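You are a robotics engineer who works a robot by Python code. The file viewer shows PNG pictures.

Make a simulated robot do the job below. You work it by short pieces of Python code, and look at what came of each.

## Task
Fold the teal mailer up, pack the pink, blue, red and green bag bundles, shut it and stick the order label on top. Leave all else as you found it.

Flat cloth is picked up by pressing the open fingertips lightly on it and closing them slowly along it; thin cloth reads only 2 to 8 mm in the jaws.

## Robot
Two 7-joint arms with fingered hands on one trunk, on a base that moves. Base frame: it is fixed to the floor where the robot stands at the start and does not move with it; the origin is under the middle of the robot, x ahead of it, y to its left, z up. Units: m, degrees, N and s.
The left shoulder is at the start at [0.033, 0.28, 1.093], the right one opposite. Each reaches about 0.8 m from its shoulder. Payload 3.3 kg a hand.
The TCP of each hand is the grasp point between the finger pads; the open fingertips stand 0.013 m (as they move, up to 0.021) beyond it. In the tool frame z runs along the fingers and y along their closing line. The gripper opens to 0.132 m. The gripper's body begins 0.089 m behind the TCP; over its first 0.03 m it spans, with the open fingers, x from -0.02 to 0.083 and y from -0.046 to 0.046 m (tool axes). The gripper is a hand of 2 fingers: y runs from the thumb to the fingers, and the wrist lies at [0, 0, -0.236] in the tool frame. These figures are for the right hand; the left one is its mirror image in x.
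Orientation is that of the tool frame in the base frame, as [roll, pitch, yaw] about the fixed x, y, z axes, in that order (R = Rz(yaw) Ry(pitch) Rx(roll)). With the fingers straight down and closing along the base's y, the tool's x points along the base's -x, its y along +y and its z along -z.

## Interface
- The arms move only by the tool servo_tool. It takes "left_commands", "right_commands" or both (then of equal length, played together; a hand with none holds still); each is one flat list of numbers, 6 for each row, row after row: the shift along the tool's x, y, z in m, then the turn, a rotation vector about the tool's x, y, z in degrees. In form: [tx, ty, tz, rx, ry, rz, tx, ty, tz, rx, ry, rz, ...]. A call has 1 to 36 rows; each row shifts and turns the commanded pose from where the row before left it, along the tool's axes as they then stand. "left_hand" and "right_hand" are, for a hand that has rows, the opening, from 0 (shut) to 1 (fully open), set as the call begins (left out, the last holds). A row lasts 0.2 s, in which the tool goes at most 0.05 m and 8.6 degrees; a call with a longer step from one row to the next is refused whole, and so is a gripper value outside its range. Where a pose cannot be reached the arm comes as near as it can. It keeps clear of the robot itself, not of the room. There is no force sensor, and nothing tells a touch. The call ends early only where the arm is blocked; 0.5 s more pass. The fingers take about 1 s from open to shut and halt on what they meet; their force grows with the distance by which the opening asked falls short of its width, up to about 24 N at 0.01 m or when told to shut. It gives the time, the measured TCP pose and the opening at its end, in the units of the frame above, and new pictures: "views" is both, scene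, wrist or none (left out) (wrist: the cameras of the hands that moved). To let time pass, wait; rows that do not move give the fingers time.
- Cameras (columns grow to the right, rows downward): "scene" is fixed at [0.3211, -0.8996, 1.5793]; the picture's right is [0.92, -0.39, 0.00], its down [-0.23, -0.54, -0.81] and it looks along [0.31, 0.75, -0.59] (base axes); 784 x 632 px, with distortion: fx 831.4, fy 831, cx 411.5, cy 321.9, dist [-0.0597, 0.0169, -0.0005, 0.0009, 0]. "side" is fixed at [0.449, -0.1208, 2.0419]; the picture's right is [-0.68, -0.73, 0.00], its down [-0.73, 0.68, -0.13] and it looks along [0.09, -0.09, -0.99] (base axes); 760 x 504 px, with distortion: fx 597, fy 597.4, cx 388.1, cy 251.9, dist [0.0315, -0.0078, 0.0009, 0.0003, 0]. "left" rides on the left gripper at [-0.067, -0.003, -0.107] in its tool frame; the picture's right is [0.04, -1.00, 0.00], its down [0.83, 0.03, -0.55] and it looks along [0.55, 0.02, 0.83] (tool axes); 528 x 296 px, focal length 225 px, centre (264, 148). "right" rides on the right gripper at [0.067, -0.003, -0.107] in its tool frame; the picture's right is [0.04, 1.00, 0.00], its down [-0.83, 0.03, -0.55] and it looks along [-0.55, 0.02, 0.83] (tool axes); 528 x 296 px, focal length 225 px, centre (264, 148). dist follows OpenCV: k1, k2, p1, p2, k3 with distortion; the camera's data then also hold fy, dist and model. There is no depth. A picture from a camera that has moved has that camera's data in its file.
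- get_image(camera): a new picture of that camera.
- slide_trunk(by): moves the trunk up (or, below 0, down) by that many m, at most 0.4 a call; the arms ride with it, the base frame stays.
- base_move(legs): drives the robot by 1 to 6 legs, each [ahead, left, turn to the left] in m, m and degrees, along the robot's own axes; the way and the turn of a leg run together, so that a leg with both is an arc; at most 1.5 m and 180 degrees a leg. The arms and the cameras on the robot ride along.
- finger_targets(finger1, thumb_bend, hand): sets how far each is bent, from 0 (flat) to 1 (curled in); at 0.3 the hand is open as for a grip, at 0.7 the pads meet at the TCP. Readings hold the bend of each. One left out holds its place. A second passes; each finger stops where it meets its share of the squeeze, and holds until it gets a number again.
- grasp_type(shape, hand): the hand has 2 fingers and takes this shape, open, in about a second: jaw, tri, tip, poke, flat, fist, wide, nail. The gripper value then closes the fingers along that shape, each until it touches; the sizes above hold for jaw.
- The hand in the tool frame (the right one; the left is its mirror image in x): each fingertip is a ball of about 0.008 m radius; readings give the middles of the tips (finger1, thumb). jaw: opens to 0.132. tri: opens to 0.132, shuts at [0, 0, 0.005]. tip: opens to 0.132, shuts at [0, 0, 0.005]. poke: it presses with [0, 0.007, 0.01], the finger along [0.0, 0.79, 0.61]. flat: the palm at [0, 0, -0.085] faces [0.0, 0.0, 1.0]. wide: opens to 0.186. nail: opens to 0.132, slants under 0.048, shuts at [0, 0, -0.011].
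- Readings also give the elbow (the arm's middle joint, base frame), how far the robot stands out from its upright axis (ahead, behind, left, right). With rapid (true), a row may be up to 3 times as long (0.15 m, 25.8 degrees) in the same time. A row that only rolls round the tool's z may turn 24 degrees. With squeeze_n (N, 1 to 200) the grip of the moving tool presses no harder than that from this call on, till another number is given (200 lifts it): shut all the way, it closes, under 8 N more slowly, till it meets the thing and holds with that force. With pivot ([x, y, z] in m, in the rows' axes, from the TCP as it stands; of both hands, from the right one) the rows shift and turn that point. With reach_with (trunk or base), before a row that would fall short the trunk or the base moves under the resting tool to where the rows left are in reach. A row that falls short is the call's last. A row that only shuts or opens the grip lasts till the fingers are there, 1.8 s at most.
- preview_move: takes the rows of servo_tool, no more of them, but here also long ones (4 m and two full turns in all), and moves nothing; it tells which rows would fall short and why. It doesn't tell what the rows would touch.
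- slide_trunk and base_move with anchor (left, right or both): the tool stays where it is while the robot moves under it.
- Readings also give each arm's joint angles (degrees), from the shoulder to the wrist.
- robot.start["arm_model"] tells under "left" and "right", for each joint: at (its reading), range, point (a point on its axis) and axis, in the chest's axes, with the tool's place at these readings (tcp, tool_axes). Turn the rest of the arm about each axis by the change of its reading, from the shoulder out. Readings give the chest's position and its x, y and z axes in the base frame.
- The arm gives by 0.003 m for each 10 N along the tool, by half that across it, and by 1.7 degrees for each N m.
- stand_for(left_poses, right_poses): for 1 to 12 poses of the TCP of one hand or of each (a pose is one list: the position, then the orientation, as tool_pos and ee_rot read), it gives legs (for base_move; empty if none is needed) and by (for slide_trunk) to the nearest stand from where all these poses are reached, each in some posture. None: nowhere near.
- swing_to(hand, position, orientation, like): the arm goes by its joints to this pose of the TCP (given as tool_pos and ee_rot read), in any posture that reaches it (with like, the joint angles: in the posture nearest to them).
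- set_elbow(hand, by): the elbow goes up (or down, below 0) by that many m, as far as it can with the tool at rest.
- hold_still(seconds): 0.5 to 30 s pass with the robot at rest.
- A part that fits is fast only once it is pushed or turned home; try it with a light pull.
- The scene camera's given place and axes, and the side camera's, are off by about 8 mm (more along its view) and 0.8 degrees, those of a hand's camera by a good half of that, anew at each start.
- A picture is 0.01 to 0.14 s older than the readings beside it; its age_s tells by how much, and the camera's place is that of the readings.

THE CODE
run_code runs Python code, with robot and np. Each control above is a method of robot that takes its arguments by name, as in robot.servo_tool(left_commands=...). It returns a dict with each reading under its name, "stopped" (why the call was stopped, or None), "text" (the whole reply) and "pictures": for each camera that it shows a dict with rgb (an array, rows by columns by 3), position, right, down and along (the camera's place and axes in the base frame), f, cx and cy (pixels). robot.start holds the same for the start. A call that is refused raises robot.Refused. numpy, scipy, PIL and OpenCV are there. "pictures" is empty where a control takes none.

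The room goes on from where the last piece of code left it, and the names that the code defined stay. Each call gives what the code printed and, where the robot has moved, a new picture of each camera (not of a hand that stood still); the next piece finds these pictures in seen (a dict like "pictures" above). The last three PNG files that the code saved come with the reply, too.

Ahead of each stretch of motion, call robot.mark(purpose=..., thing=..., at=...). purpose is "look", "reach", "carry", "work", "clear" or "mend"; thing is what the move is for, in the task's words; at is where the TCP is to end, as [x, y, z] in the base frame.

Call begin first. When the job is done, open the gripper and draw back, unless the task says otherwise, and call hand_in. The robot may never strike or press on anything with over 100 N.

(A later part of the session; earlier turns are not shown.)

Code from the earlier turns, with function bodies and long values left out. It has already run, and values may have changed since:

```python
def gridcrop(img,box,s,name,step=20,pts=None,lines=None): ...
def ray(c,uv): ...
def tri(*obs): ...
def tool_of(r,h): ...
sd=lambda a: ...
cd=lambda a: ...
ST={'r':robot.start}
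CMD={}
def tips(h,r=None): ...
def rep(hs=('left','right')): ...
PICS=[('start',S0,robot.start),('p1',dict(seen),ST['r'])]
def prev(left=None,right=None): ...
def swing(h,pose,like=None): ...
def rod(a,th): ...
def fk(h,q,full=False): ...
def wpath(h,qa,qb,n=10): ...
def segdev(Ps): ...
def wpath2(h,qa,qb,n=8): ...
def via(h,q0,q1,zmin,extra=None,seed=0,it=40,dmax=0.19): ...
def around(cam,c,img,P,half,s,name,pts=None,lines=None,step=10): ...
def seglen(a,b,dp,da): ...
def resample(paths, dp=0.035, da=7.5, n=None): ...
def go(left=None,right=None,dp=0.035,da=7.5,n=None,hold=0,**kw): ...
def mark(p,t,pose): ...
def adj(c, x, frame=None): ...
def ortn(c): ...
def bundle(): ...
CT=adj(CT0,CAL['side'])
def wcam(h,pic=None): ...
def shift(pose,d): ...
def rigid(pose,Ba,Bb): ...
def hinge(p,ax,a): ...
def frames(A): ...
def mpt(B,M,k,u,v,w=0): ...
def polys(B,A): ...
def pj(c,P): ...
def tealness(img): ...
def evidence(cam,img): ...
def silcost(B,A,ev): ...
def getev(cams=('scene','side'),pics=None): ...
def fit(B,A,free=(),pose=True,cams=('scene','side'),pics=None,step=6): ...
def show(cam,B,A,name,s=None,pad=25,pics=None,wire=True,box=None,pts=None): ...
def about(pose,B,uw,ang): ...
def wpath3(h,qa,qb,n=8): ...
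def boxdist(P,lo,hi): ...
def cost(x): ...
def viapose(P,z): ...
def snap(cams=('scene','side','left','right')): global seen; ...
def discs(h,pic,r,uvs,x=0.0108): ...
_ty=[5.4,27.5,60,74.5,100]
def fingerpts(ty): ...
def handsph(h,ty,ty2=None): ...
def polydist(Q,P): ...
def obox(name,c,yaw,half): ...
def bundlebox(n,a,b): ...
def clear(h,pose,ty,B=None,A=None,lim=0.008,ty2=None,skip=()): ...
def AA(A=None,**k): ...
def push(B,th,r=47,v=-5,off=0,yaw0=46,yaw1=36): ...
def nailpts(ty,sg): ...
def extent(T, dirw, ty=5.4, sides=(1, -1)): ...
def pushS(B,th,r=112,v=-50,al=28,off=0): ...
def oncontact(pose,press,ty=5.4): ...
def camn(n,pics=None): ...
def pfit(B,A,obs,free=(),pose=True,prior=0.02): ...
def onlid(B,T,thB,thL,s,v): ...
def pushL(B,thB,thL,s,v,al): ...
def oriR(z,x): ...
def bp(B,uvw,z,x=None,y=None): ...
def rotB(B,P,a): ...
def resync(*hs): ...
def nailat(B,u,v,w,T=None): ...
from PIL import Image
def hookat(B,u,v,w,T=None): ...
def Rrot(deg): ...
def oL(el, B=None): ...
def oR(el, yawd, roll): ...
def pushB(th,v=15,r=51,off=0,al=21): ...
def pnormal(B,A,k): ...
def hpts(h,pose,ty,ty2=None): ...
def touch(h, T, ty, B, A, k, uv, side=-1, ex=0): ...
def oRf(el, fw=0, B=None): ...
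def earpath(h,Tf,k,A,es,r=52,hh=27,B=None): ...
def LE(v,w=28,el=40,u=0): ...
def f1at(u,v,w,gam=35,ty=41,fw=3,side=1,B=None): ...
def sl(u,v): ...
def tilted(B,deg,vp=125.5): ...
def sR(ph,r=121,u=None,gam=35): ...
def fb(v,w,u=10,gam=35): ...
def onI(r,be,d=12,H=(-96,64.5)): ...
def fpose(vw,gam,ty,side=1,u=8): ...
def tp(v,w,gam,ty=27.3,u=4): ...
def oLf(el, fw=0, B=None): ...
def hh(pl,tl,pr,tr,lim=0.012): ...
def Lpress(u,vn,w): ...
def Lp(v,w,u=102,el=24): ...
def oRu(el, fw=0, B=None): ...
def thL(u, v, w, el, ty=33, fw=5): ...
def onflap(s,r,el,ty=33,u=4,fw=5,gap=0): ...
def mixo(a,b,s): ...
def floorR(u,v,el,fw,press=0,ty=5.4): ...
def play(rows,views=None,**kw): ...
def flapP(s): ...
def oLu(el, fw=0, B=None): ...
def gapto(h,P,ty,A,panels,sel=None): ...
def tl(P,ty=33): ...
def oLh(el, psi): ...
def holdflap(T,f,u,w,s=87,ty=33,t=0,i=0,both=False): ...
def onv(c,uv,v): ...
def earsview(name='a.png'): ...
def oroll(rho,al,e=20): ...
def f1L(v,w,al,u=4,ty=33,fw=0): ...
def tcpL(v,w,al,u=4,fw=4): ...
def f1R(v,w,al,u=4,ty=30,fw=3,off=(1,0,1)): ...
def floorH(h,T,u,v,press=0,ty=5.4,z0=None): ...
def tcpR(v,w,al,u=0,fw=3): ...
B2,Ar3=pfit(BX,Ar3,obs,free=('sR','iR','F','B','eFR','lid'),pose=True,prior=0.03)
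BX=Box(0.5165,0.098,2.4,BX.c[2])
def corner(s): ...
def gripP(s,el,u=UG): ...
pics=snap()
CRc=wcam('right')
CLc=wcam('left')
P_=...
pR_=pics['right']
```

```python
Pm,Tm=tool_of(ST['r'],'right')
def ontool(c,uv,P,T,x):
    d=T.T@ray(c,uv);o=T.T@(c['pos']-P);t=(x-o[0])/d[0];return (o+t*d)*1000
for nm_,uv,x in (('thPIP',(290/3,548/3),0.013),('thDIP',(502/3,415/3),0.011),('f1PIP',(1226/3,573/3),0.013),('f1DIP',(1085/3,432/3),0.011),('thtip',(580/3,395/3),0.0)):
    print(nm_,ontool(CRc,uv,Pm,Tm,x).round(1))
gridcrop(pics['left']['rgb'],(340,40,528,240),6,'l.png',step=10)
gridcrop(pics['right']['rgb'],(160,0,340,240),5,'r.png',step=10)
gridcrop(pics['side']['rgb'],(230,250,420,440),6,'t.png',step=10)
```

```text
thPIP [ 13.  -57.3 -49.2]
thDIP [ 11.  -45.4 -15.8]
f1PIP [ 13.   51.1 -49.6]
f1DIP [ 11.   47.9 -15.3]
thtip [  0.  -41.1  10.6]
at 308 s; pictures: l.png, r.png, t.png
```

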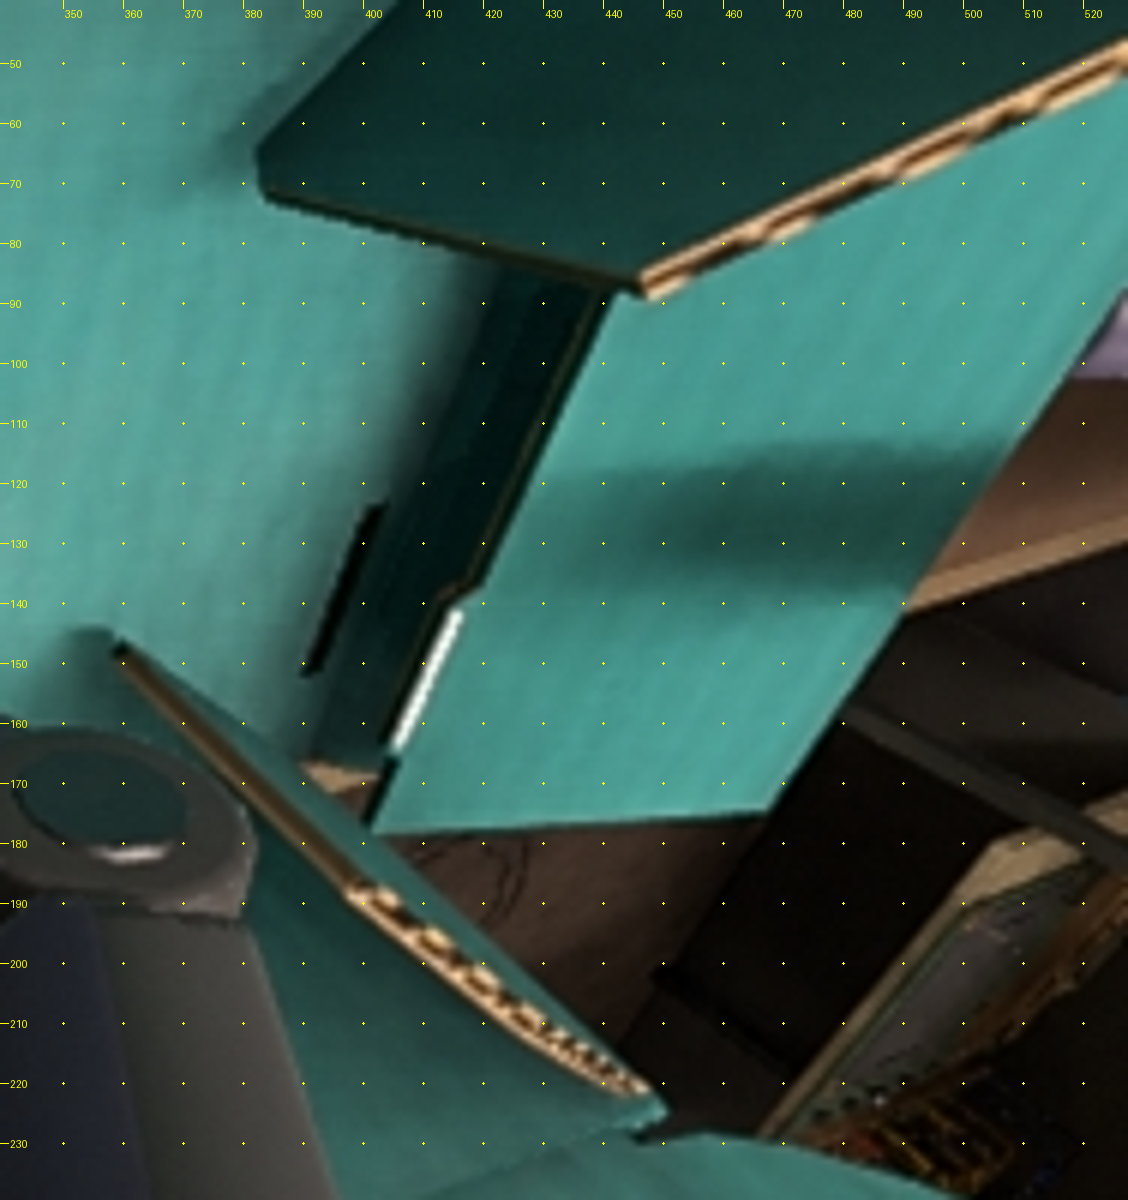

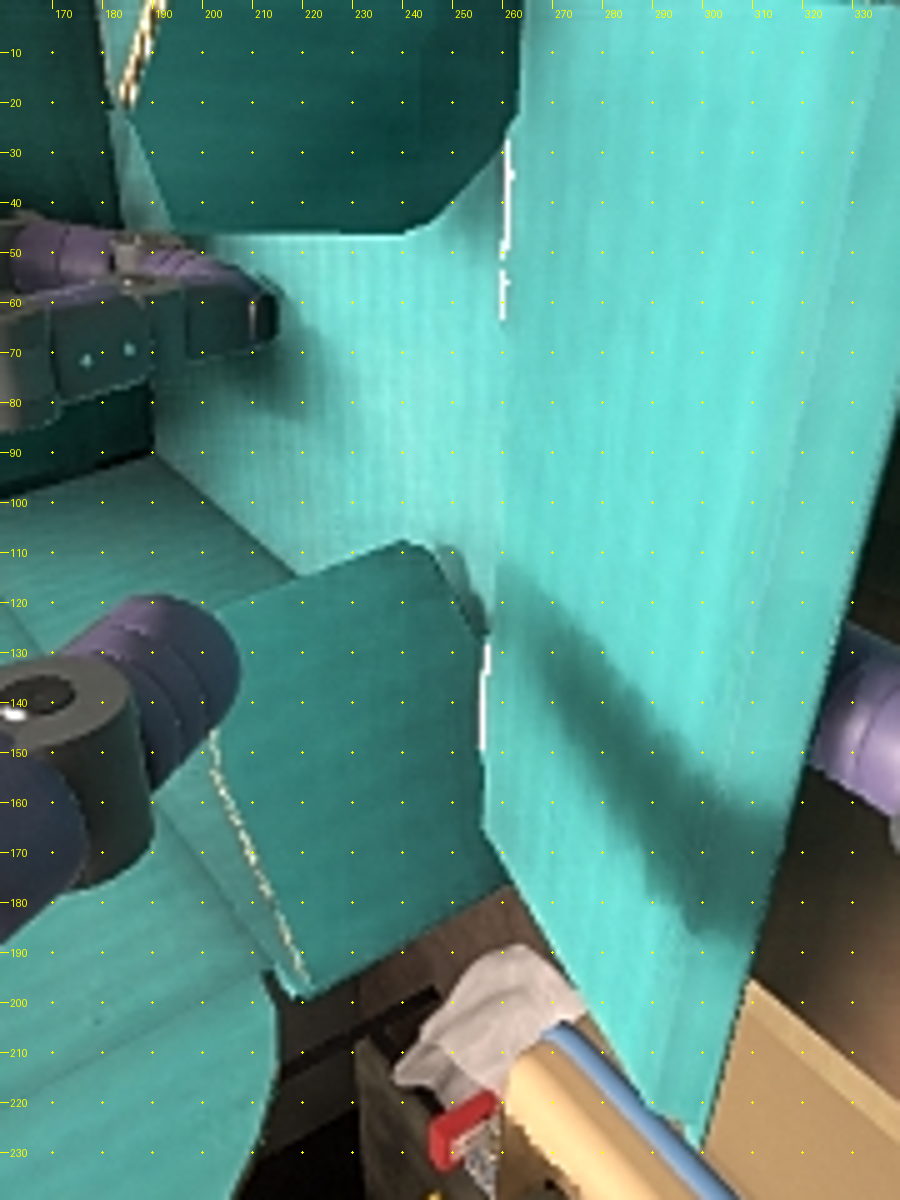

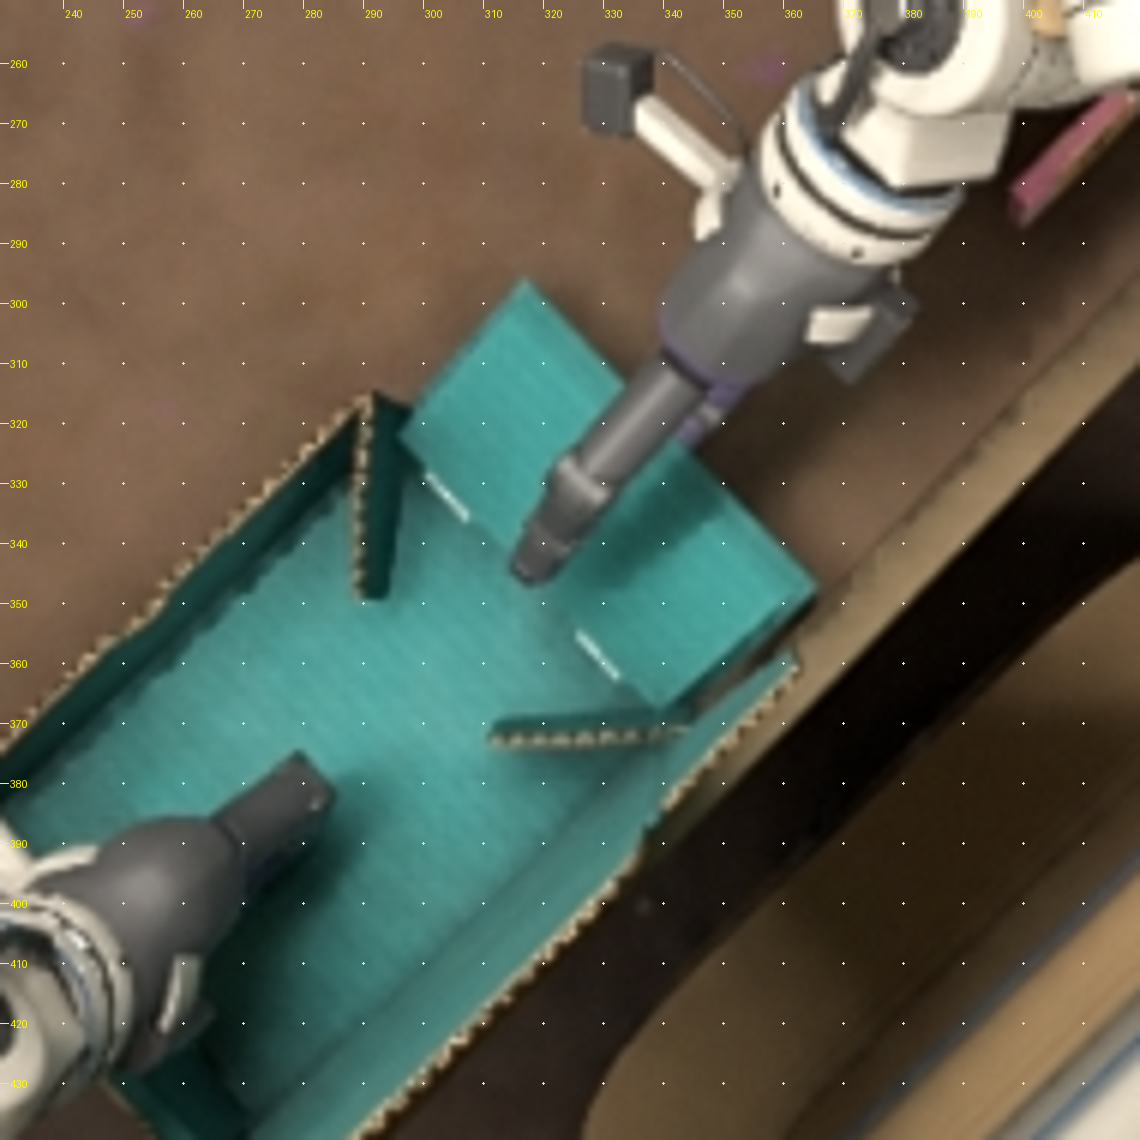

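```python
obs=[('left','eFR',114,-165.5,(446,87)),('left','eFR',76,-165.5,(383,71)),('right','eFR',76,-165.5,(241,46)),
('left','eBR',-76,-165.5,(359,147)),('left','eBR',-114,-165.5,(398,188)),('left','eBR',-130,-100.5,(448,222)),('right','eBR',-76,-165.5,(241,108)),('right','eBR',-130,-100.5,(220,198)),
('left','iR',-64,-235,(401,178)),('right','iR',-64,-235,(256.5,166)),('side','iR',-64,-235,(339.3,368)),('side','iR',64,-235,(296,322)),
('right','sR',-71,-167,(299.5,230)),('side','sR',-71,-167,(365.7,347)),('side','sR',71,-167,(317,296)),
('side','eFR',130,-100.5,(291.5,315)),('side','eFR',114,-165.5,(289,349)),('side','eBR',-114,-165.5,(311,373)),('side','eBR',-130,-100.5,(345,371)),
('right','base',-69,97,(190,91))]
Bq,Aq=pfit(BX,Ar3,obs,free=('F','B','eFR','eBR','sR','tR','iR'))
Bq2,Aq2=pfit(BX,Ar3,obs,free=('F','B','eFR','eBR','sR','tR','iR'),pose=False)
for B_,A_ in((Bq,Aq),(Bq2,Aq2)):
    pl=polys(B_,A_)
    for k_ in('eFR','eBR','sR','tR','iR'): print(k_,np.array([BX.loc(p) for p in pl[k_]]).round(0).tolist())
print(_ty)
```

```text
box [0.5191 0.0998] 1.06 {'F': 84.0, 'B': 84.4, 'eFR': 138.0, 'eBR': 140.0, 'sR': 29.5, 'tR': 120.1, 'iR': 41.5} res [ 0.2 -1.5 -0.6 -0.6  2.   1.8 -0.2  0.4 -0.7 -1.8 -3.  -0.1  1.1  1.1  5.2 -0.1  0.4  0.8  1.  -0.3  0.1  0.8 -0.3  0.1  0.1 -2.6 -0.2  1.3 -0.5  0.6 -0.3
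 -0.1  0.5  0.   0.1  0.4 -0.4  0.9  2.6  0.8]
box [0.5165 0.098 ] 2.4 {'F': 83.8, 'B': 85.2, 'eFR': 139.5, 'eBR': 140.8, 'sR': 31.9, 'tR': 144.3, 'iR': 14.5} res [ 0.1 -1.6 -0.6 -0.4  2.   1.9  0.8  1.6  0.2 -1.5  1.  -1.9  2.7  3.6  7.2  2.2  0.9  0.8  1.7  0.6  0.6  0.7 -0.9  1.  -0.   0.2  0.1  0.3 -1.4  0.6 -0.3
 -0.1  0.5  0.1  1.4  0.2  0.7 -0.6  4.   4.7]
eFR [[70.0, -100.0, 2.0], [31.0, -54.0, 7.0], [28.0, -51.0, 11.0], [32.0, -51.0, 48.0], [50.0, -70.0, 60.0], [76.0, -100.0, 60.0]]
eBR [[-70.0, -97.0, 2.0], [-30.0, -51.0, 6.0], [-27.0, -48.0, 10.0], [-31.0, -48.0, 48.0], [-49.0, -67.0, 60.0], [-75.0, -97.0, 60.0]]
sR [[71.0, -103.0, -0.0], [70.0, -158.0, 31.0], [-72.0, -155.0, 31.0], [-71.0, -99.0, -0.0]]
tR [[66.0, -158.0, 30.0], [66.0, -153.0, 33.0], [-68.0, -149.0, 33.0], [-68.0, -155.0, 30.0]]
iR [[66.0, -153.0, 33.0], [64.0, -93.0, 22.0], [-63.0, -90.0, 22.0], [-68.0, -150.0, 33.0]]
eFR [[70.0, -100.0, 2.0], [31.0, -54.0, 7.0], [28.0, -51.0, 11.0], [32.0, -51.0, 48.0], [50.0, -70.0, 60.0], [76.0, -100.0, 60.0]]
eBR [[-70.0, -100.0, 2.0], [-32.0, -53.0, 6.0], [-29.0, -50.0, 10.0], [-32.0, -50.0, 47.0], [-50.0, -69.0, 60.0], [-75.0, -100.0, 60.0]]
sR [[71.0, -103.0, -0.0], [71.0, -157.0, 34.0], [-71.0, -157.0, 34.0], [-71.0, -103.0, -0.0]]
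tR [[67.0, -157.0, 32.0], [67.0, -151.0, 33.0], [-67.0, -151.0, 33.0], [-67.0, -157.0, 32.0]]
iR [[67.0, -151.0, 33.0], [64.0, -91.0, 21.0], [-64.0, -91.0, 21.0], [-67.0, -151.0, 33.0]]
[5.4, 27.5, 60, 74.5, 100]
at 308 s; pictures: none, as the robot has not moved
```

```python
BX=Bq;Ar4=dict(Aq);Ar4.update(tR=105,iR=56.5)
def thR(v,w,al,ty,u=0,fw=3):
    T=oRf(al,fw,BX);return (BX.p(u+1,v,w)+T@np.array([0,ty/1000,-0.005]),T)
def f1P(v,w,al,ty,u=0,fw=3):
    T=oRf(al,fw,BX);return (BX.p(u+1,v,w)-T@np.array([0,ty/1000,0.005]),T)
TY=52
W1=[f1P(-170,19,52,TY),f1P(-176,21,72,TY),f1P(-179,22,86,TY),thR(-76,12,95,TY)]
Lm=tool_of(ST['r'],'left')
pp_=[CMD['right']]+W1
rows=resample({'right':pp_},0.03,7.5)['right']
for i,P in enumerate(rows):
    ty_=min(TY,38+7*(i+1))
    print(i,[x.tolist() for x in tl(P,ty_)],clear('right',P,ty_,BX,Ar4,lim=0.006),hh(Lm,5.4,P,ty_,0.02))
prev(right=rows);
```

```text
0 [[1.4, -161.4, 18.4], [0.7, -97.6, 81.9]] ['sR/fdist 4', 'tR/fdist 3'] 
1 [[1.0, -170.1, 19.0], [1.0, -87.9, 82.7]] [] 
2 [[1.0, -172.8, 19.3], [1.0, -83.4, 72.4]] [] 
3 [[1.0, -174.9, 20.1], [1.0, -79.5, 61.6]] [] 
4 [[1.0, -176.5, 21.1], [1.0, -76.7, 50.4]] [] 
5 [[1.0, -178.2, 21.5], [1.0, -75.6, 38.3]] [] 
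6 [[1.0, -179.2, 21.8], [1.0, -75.3, 25.7]] [] 
7 [[1.0, -179.6, 21.1], [1.0, -76.0, 12.0]] ['base/ttip 3', 'mat/ttip 5'] 
every row is in reach
right fingertips at the last pose, as now bent (base frame): [[0.521, -0.064, 0.829], [0.52, 0.011, 0.824]]
at 308 s; pictures: scene, side
```

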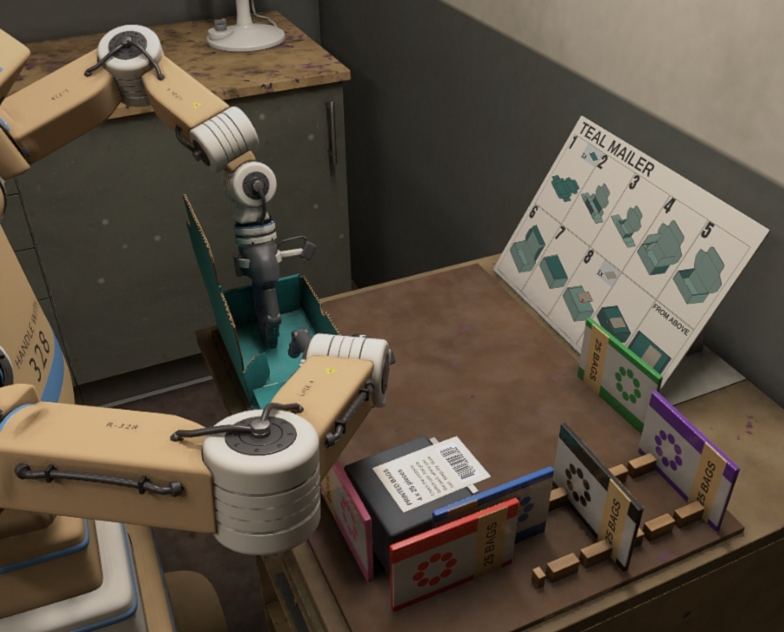

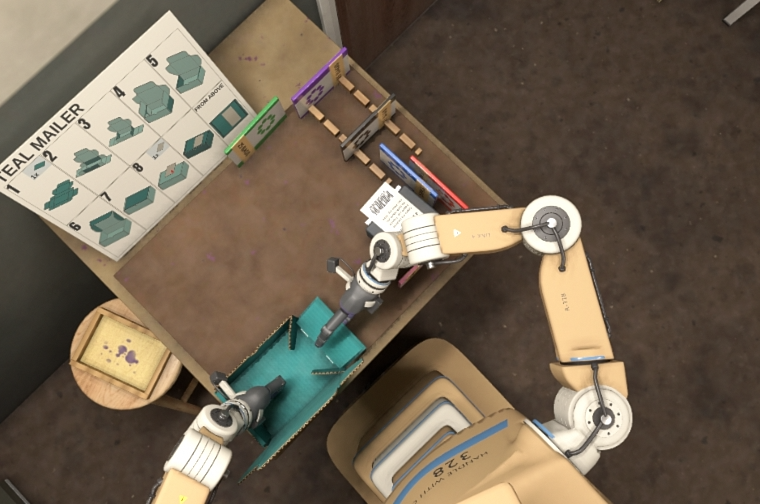

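```python
mark('mend','teal mailer: right inner wall',rows[-1])
r=play({'right':rows},right_hand=0.66,squeeze_n=8)
rep(('right',));print([BX.loc(p).round(1) for p in tips('right')])
```

```text
right [ 0.5212 -0.0251  0.8331]  dev mm [-1.5  2.4  1.5] deg [ 0.8 -0.1  0.1] gap 0.0892 q [115.9, -13.5, -119.5, 68.2, -70.2, 34.8, -100.5] tips [[-0.0001, 0.0521, 0.0058], [-0.0001, -0.052, 0.0053]]
[array([  -0.5, -177.3,   21. ]), array([ -0.6, -73.5,  13.9])]
at 310 s; pictures: scene, right, side
```

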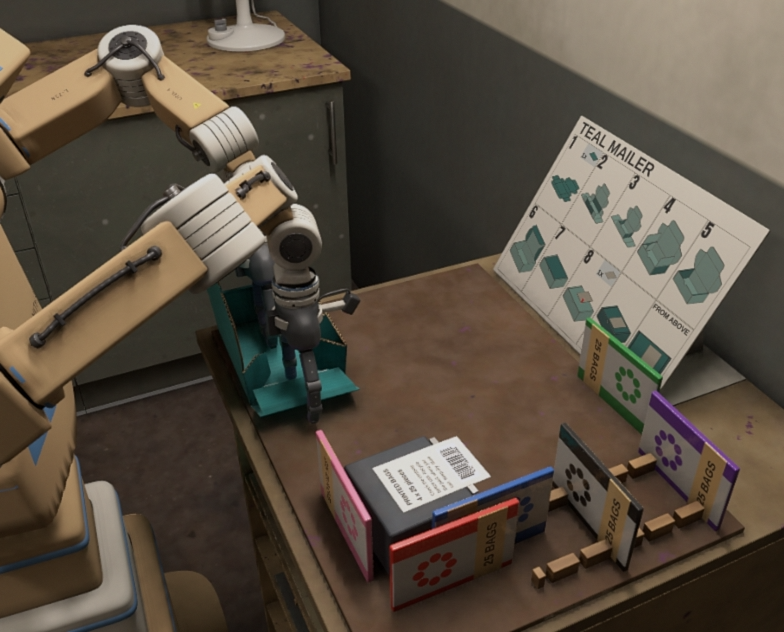

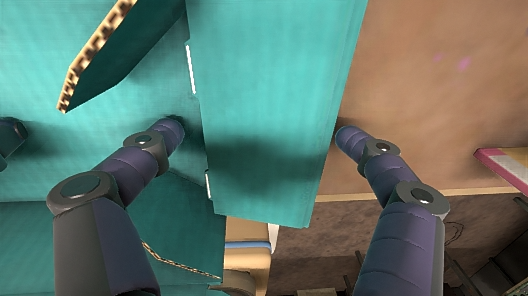

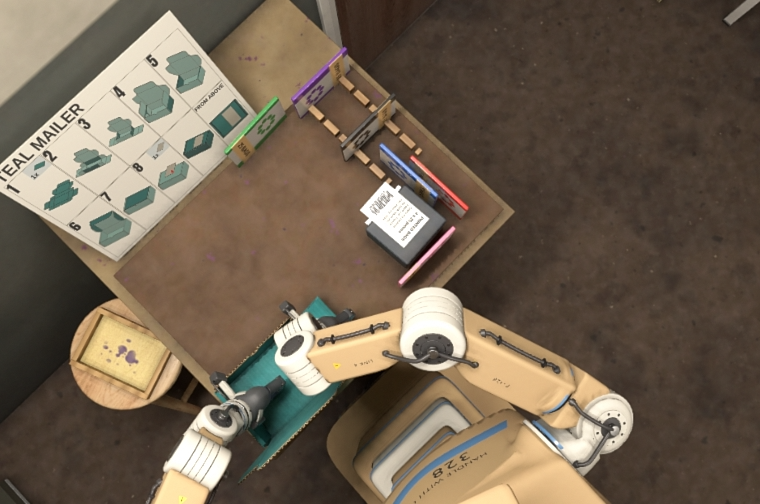

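```python
pics=snap()
gridcrop(pics['left']['rgb'],(300,20,528,240),5,'l.png',step=10)
gridcrop(pics['right']['rgb'],(130,0,400,260),4,'r.png',step=10)
```

```text
at 310 s; pictures: l.png, r.png
```

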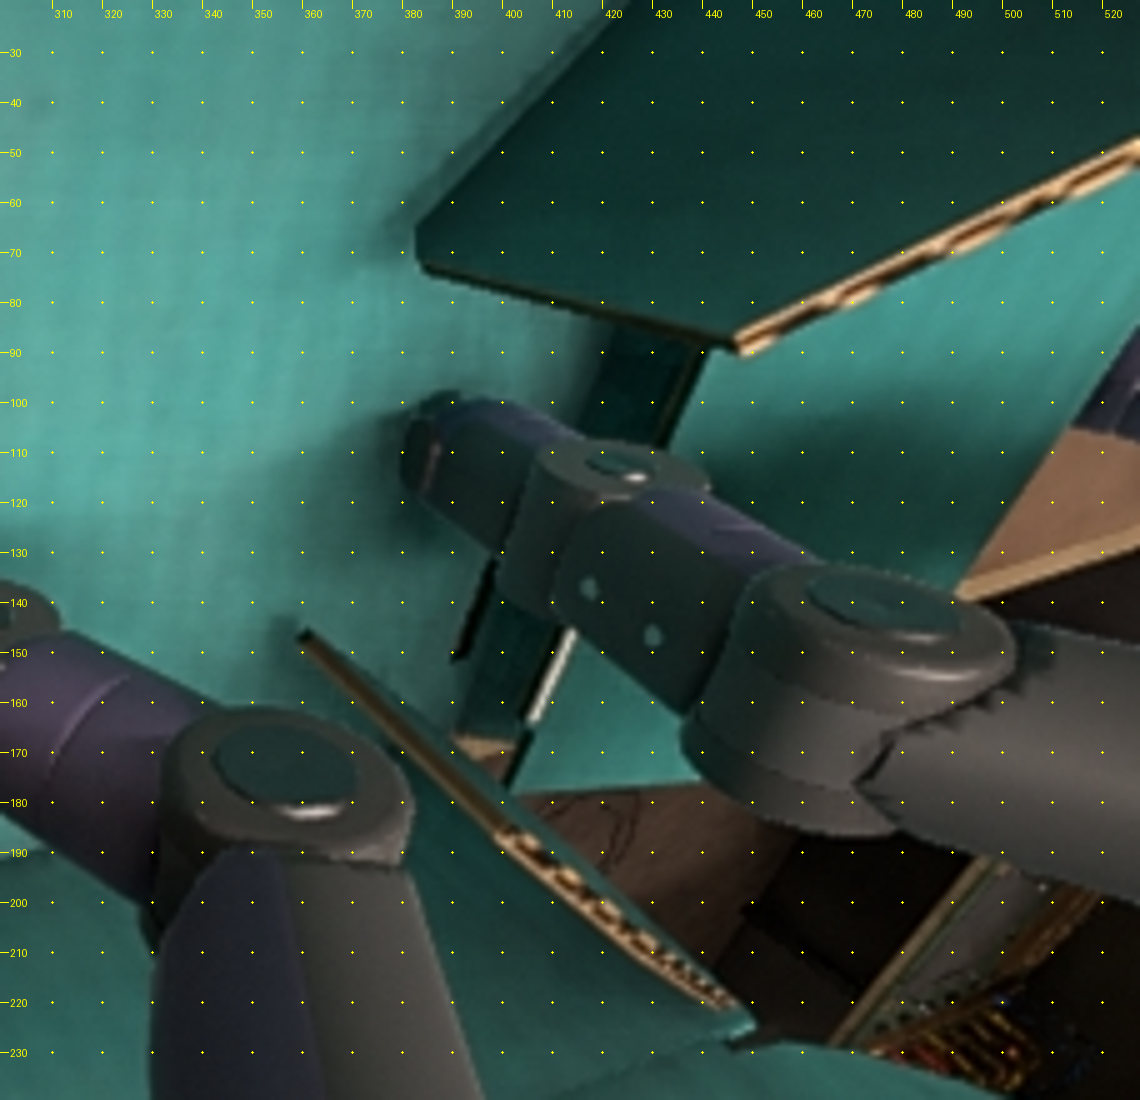

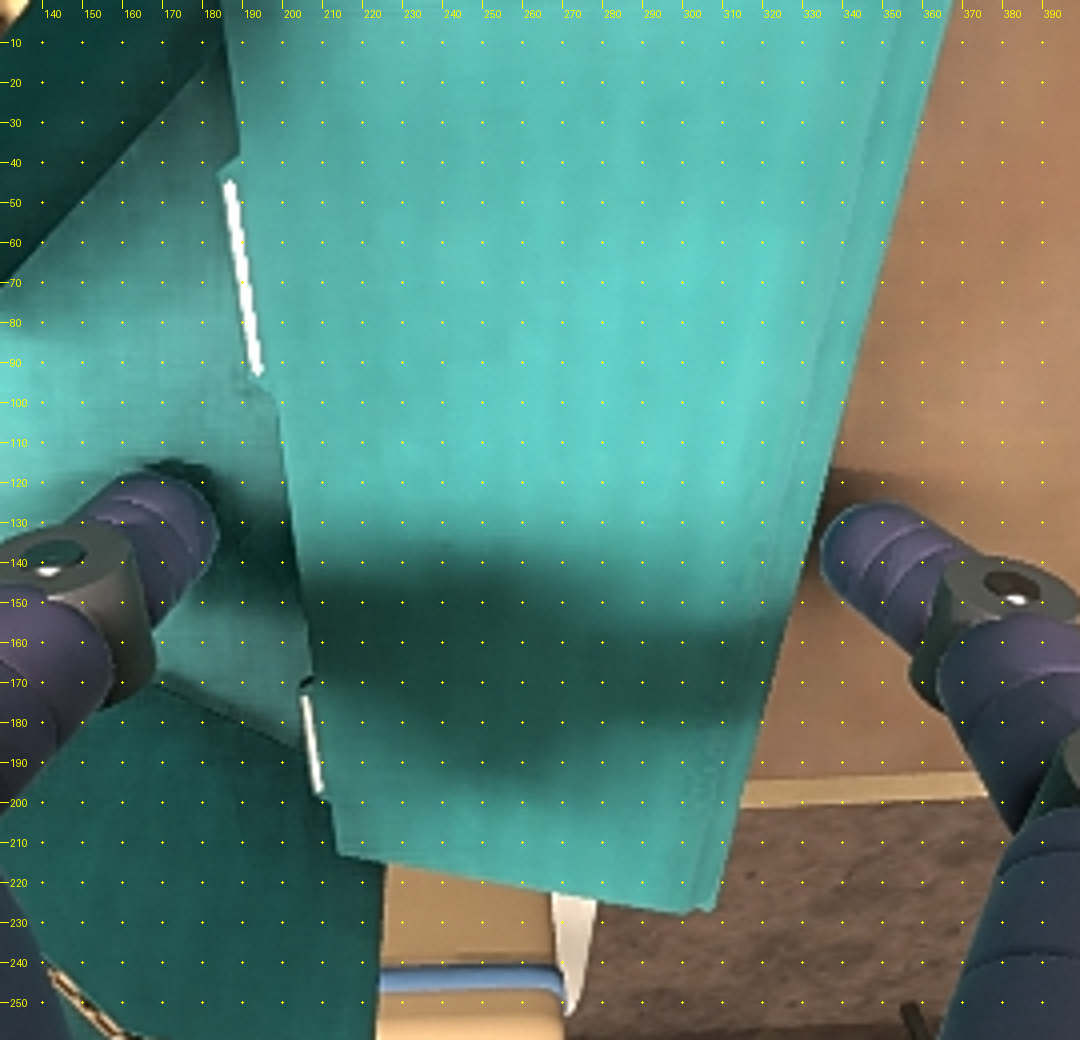

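```python
Pg=shift(CMD['right'],np.array([0,0,-0.0025]))
mark('mend','teal mailer: right inner wall',Pg)
r=play({'right':[Pg]*5},right_hand=0.0,squeeze_n=8)
rep(('right',));print([BX.loc(p).round(1) for p in tips('right')])
pics=snap()
gridcrop(pics['left']['rgb'],(300,20,528,240),5,'l.png',step=10)
gridcrop(pics['right']['rgb'],(130,0,400,260),4,'r.png',step=10)
```

```text
right [ 0.5216 -0.0252  0.8297]  dev mm [-1.1  2.3  0.6] deg [ 1.1  0.  -0.1] gap 0.0535 q [115.5, -13.1, -119.5, 68.4, -69.8, 34.3, -100.4] tips [[0.0002, 0.0347, 0.0059], [0.0003, -0.0337, 0.0048]]
[array([   0.1, -160.1,   16.1]), array([  0.3, -91.7,  12.5])]
at 313 s; pictures: scene, right, side, l.png, r.png
```

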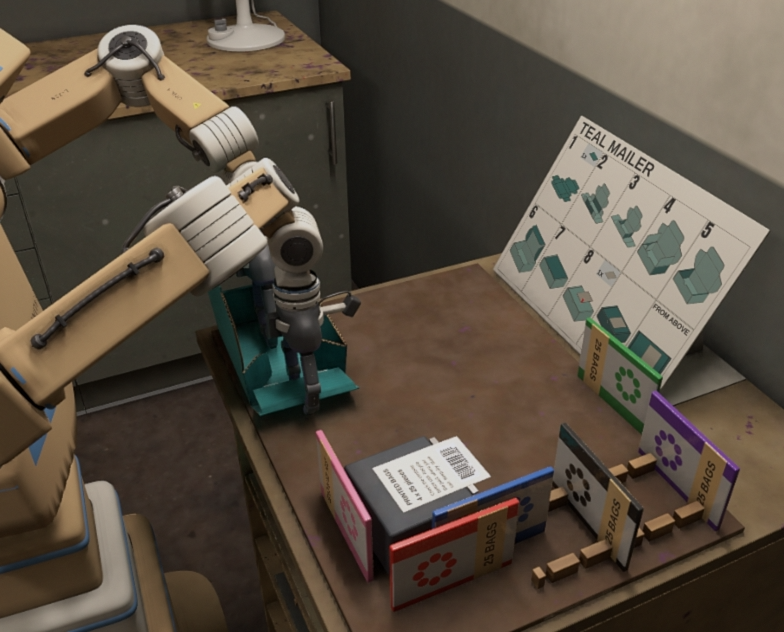

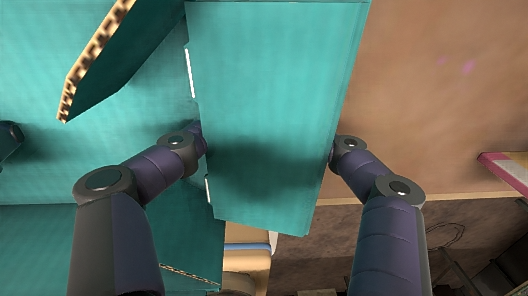

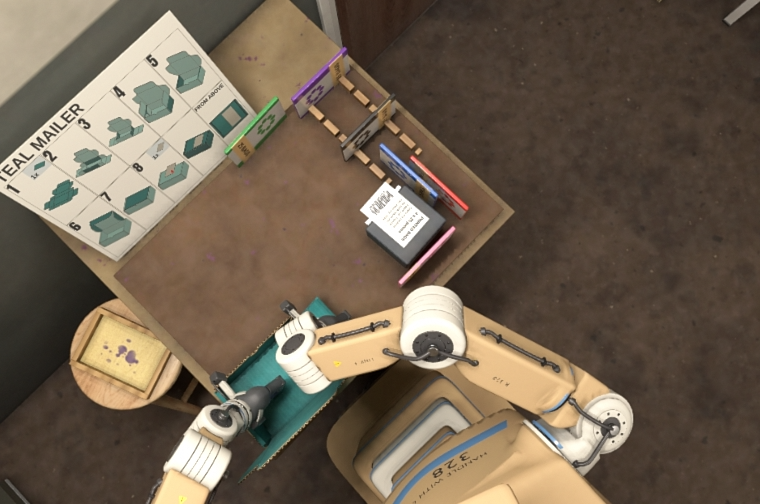

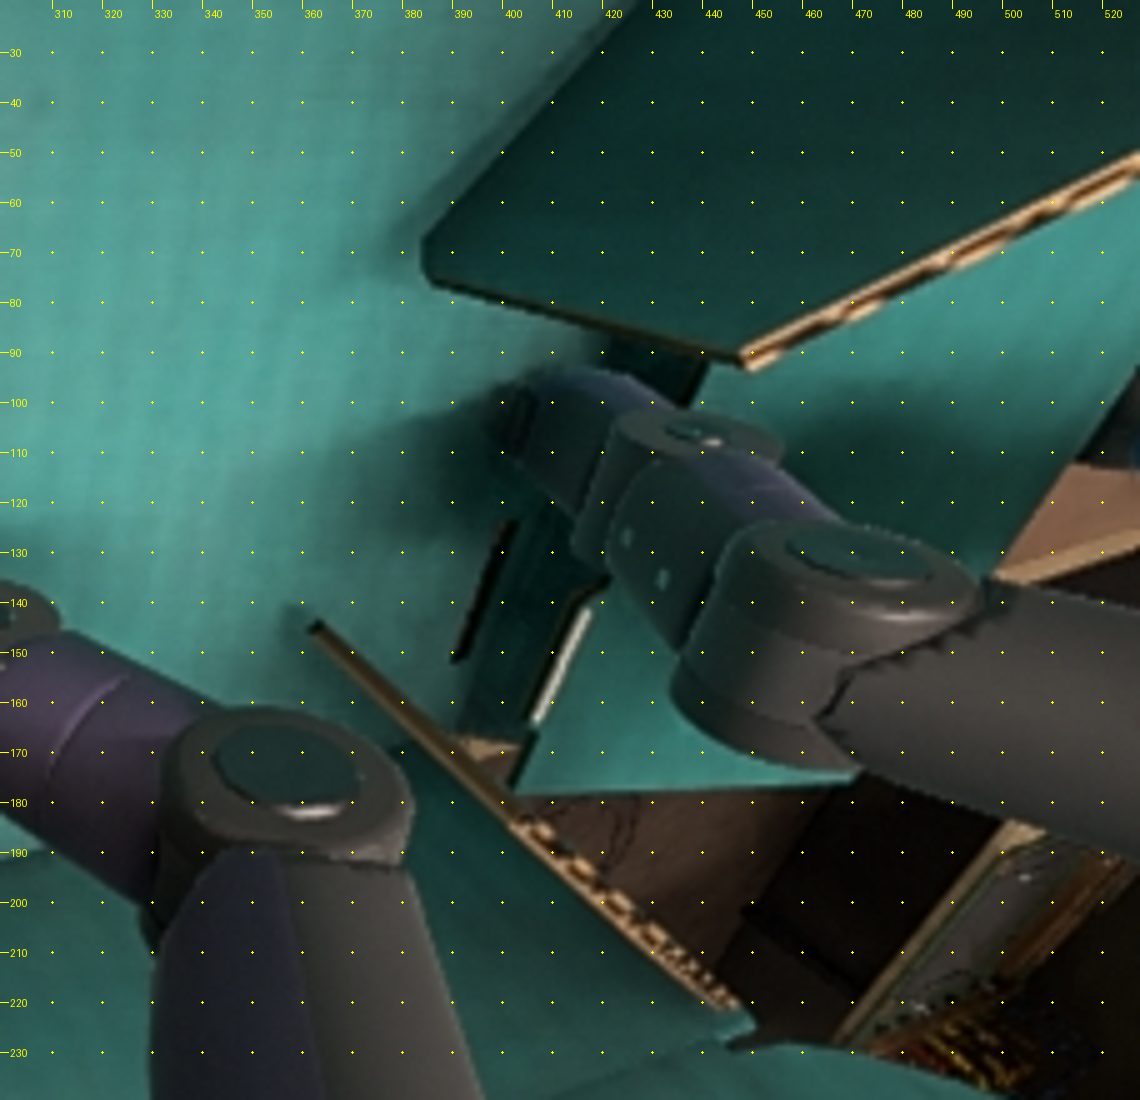

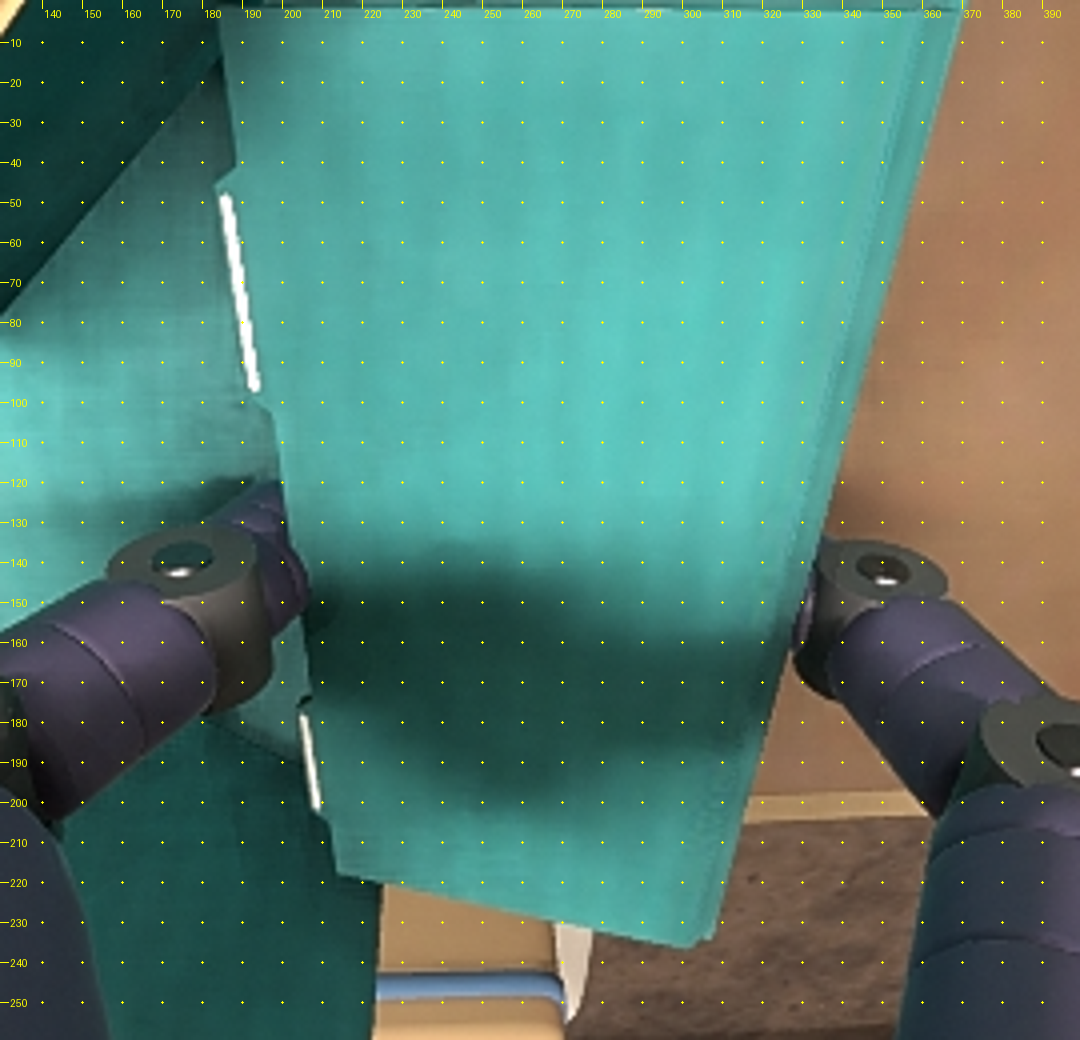

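```python
Pm,Tm=tool_of(ST['r'],'right');T0=BX.loc(Pm);print(T0)
UG=BX.loc(CMD['right'][0])[0]
def gp(s,D,ex=0):
    d=np.array([T0[1]-ex,T0[2]])-corner(31);c=corner(s)+np.array([d[0]*cd(D)-d[1]*sd(D),d[0]*sd(D)+d[1]*cd(D)])
    return (BX.p(UG,c[0],c[1]),oRf(94.5-D,3,BX))
SD=[(30.5,6),(30.5,12),(31,18),(31.5,24),(32.5,30),(34,36),(36,42)]
rows=[gp(s,D) for s,D in SD]
for (s,D),P in zip(SD,rows):
    e=corner(s)+65.5*np.array([cd(D-8.3),sd(D-8.3)])
    print(s,D,'edge',e.round(0),[x.tolist() for x in tl(P,34)],clear('right',P,34,BX,Ar4,lim=0.004,skip=('sR','tR','iR')))
prev(right=rows);
```

```text
[   0.1976 -125.0425   19.6   ]
30.5 6 edge [-94.  29.] [[1.0, -158.0, 16.8], [1.0, -90.0, 18.6]] []
30.5 12 edge [-94.  36.] [[1.0, -156.4, 17.0], [1.0, -89.0, 25.9]] []
31 18 edge [-94.  44.] [[1.0, -154.6, 17.9], [1.0, -88.5, 33.7]] []
31.5 24 edge [-95.  51.] [[1.0, -152.8, 18.8], [1.0, -88.7, 41.5]] []
32.5 30 edge [-97.  58.] [[1.0, -150.8, 20.5], [1.0, -89.4, 49.7]] []
34 36 edge [-99.  66.] [[1.0, -148.5, 22.7], [1.0, -90.5, 58.2]] []
36 42 edge [-101.   74.] [[1.0, -146.0, 25.5], [1.0, -92.0, 66.9]] []
every row is in reach
right fingertips at the last pose, as now bent (base frame): [[0.521, -0.042, 0.839], [0.52, 0.007, 0.878]]
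at 313 s; pictures: scene, side
```

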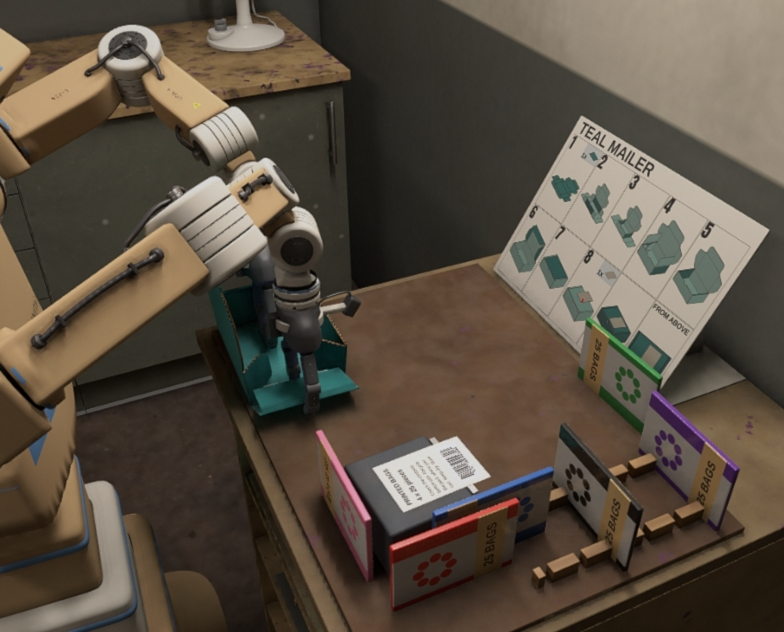

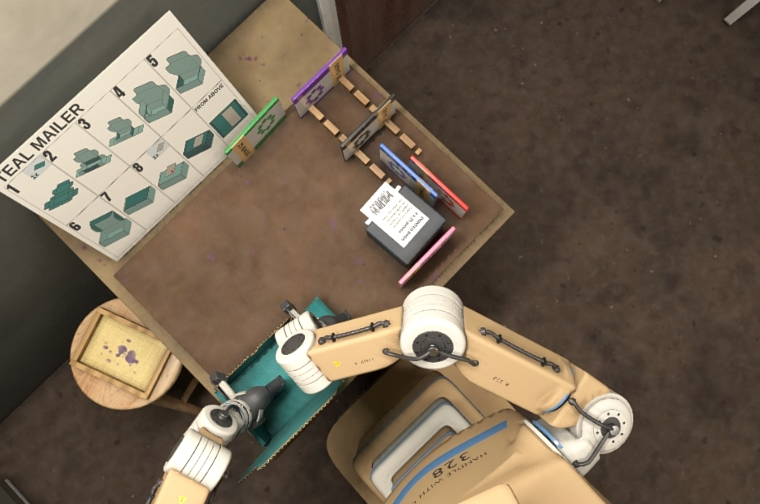

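```python
mark('mend','teal mailer: right inner wall',rows[-1])
r=play({'right':rows})
rep();print([BX.loc(p).round(1) for p in tips('right')])
pics=snap()
Image.fromarray(pics['left']['rgb']).resize((1056,592),Image.LANCZOS).save('l.png')
Image.fromarray(pics['right']['rgb']).resize((1056,592),Image.LANCZOS).save('r.png')
gridcrop(pics['side']['rgb'],(230,250,420,440),5,'t.png',step=10)
```

```text
left [0.5158 0.1264 0.8226]  dev mm [0.5 0.9 5.9] deg [-0.4 -0.3 -0.1] gap 0.0001 q [114.5, 21.5, -117.9, 99.4, -48.5, 21.2, -96.0] tips [[0.0, 0.0018, 0.0025], [-0.0005, -0.0075, 0.0042]]
right [ 0.5205 -0.0218  0.8569]  dev mm [-2.1  0.4 -3.4] deg [ 0.7 -0.4  0.1] gap 0.0526 q [102.8, 28.5, -102.5, 97.4, -44.4, 21.7, -104.2] tips [[0.0005, 0.0367, 0.0063], [-0.0005, -0.0312, 0.0039]]
[array([  -0.4, -146.6,   19.2]), array([ -1.7, -94.7,  63. ])]
at 315 s; pictures: scene, right, side, l.png, r.png, t.png
```

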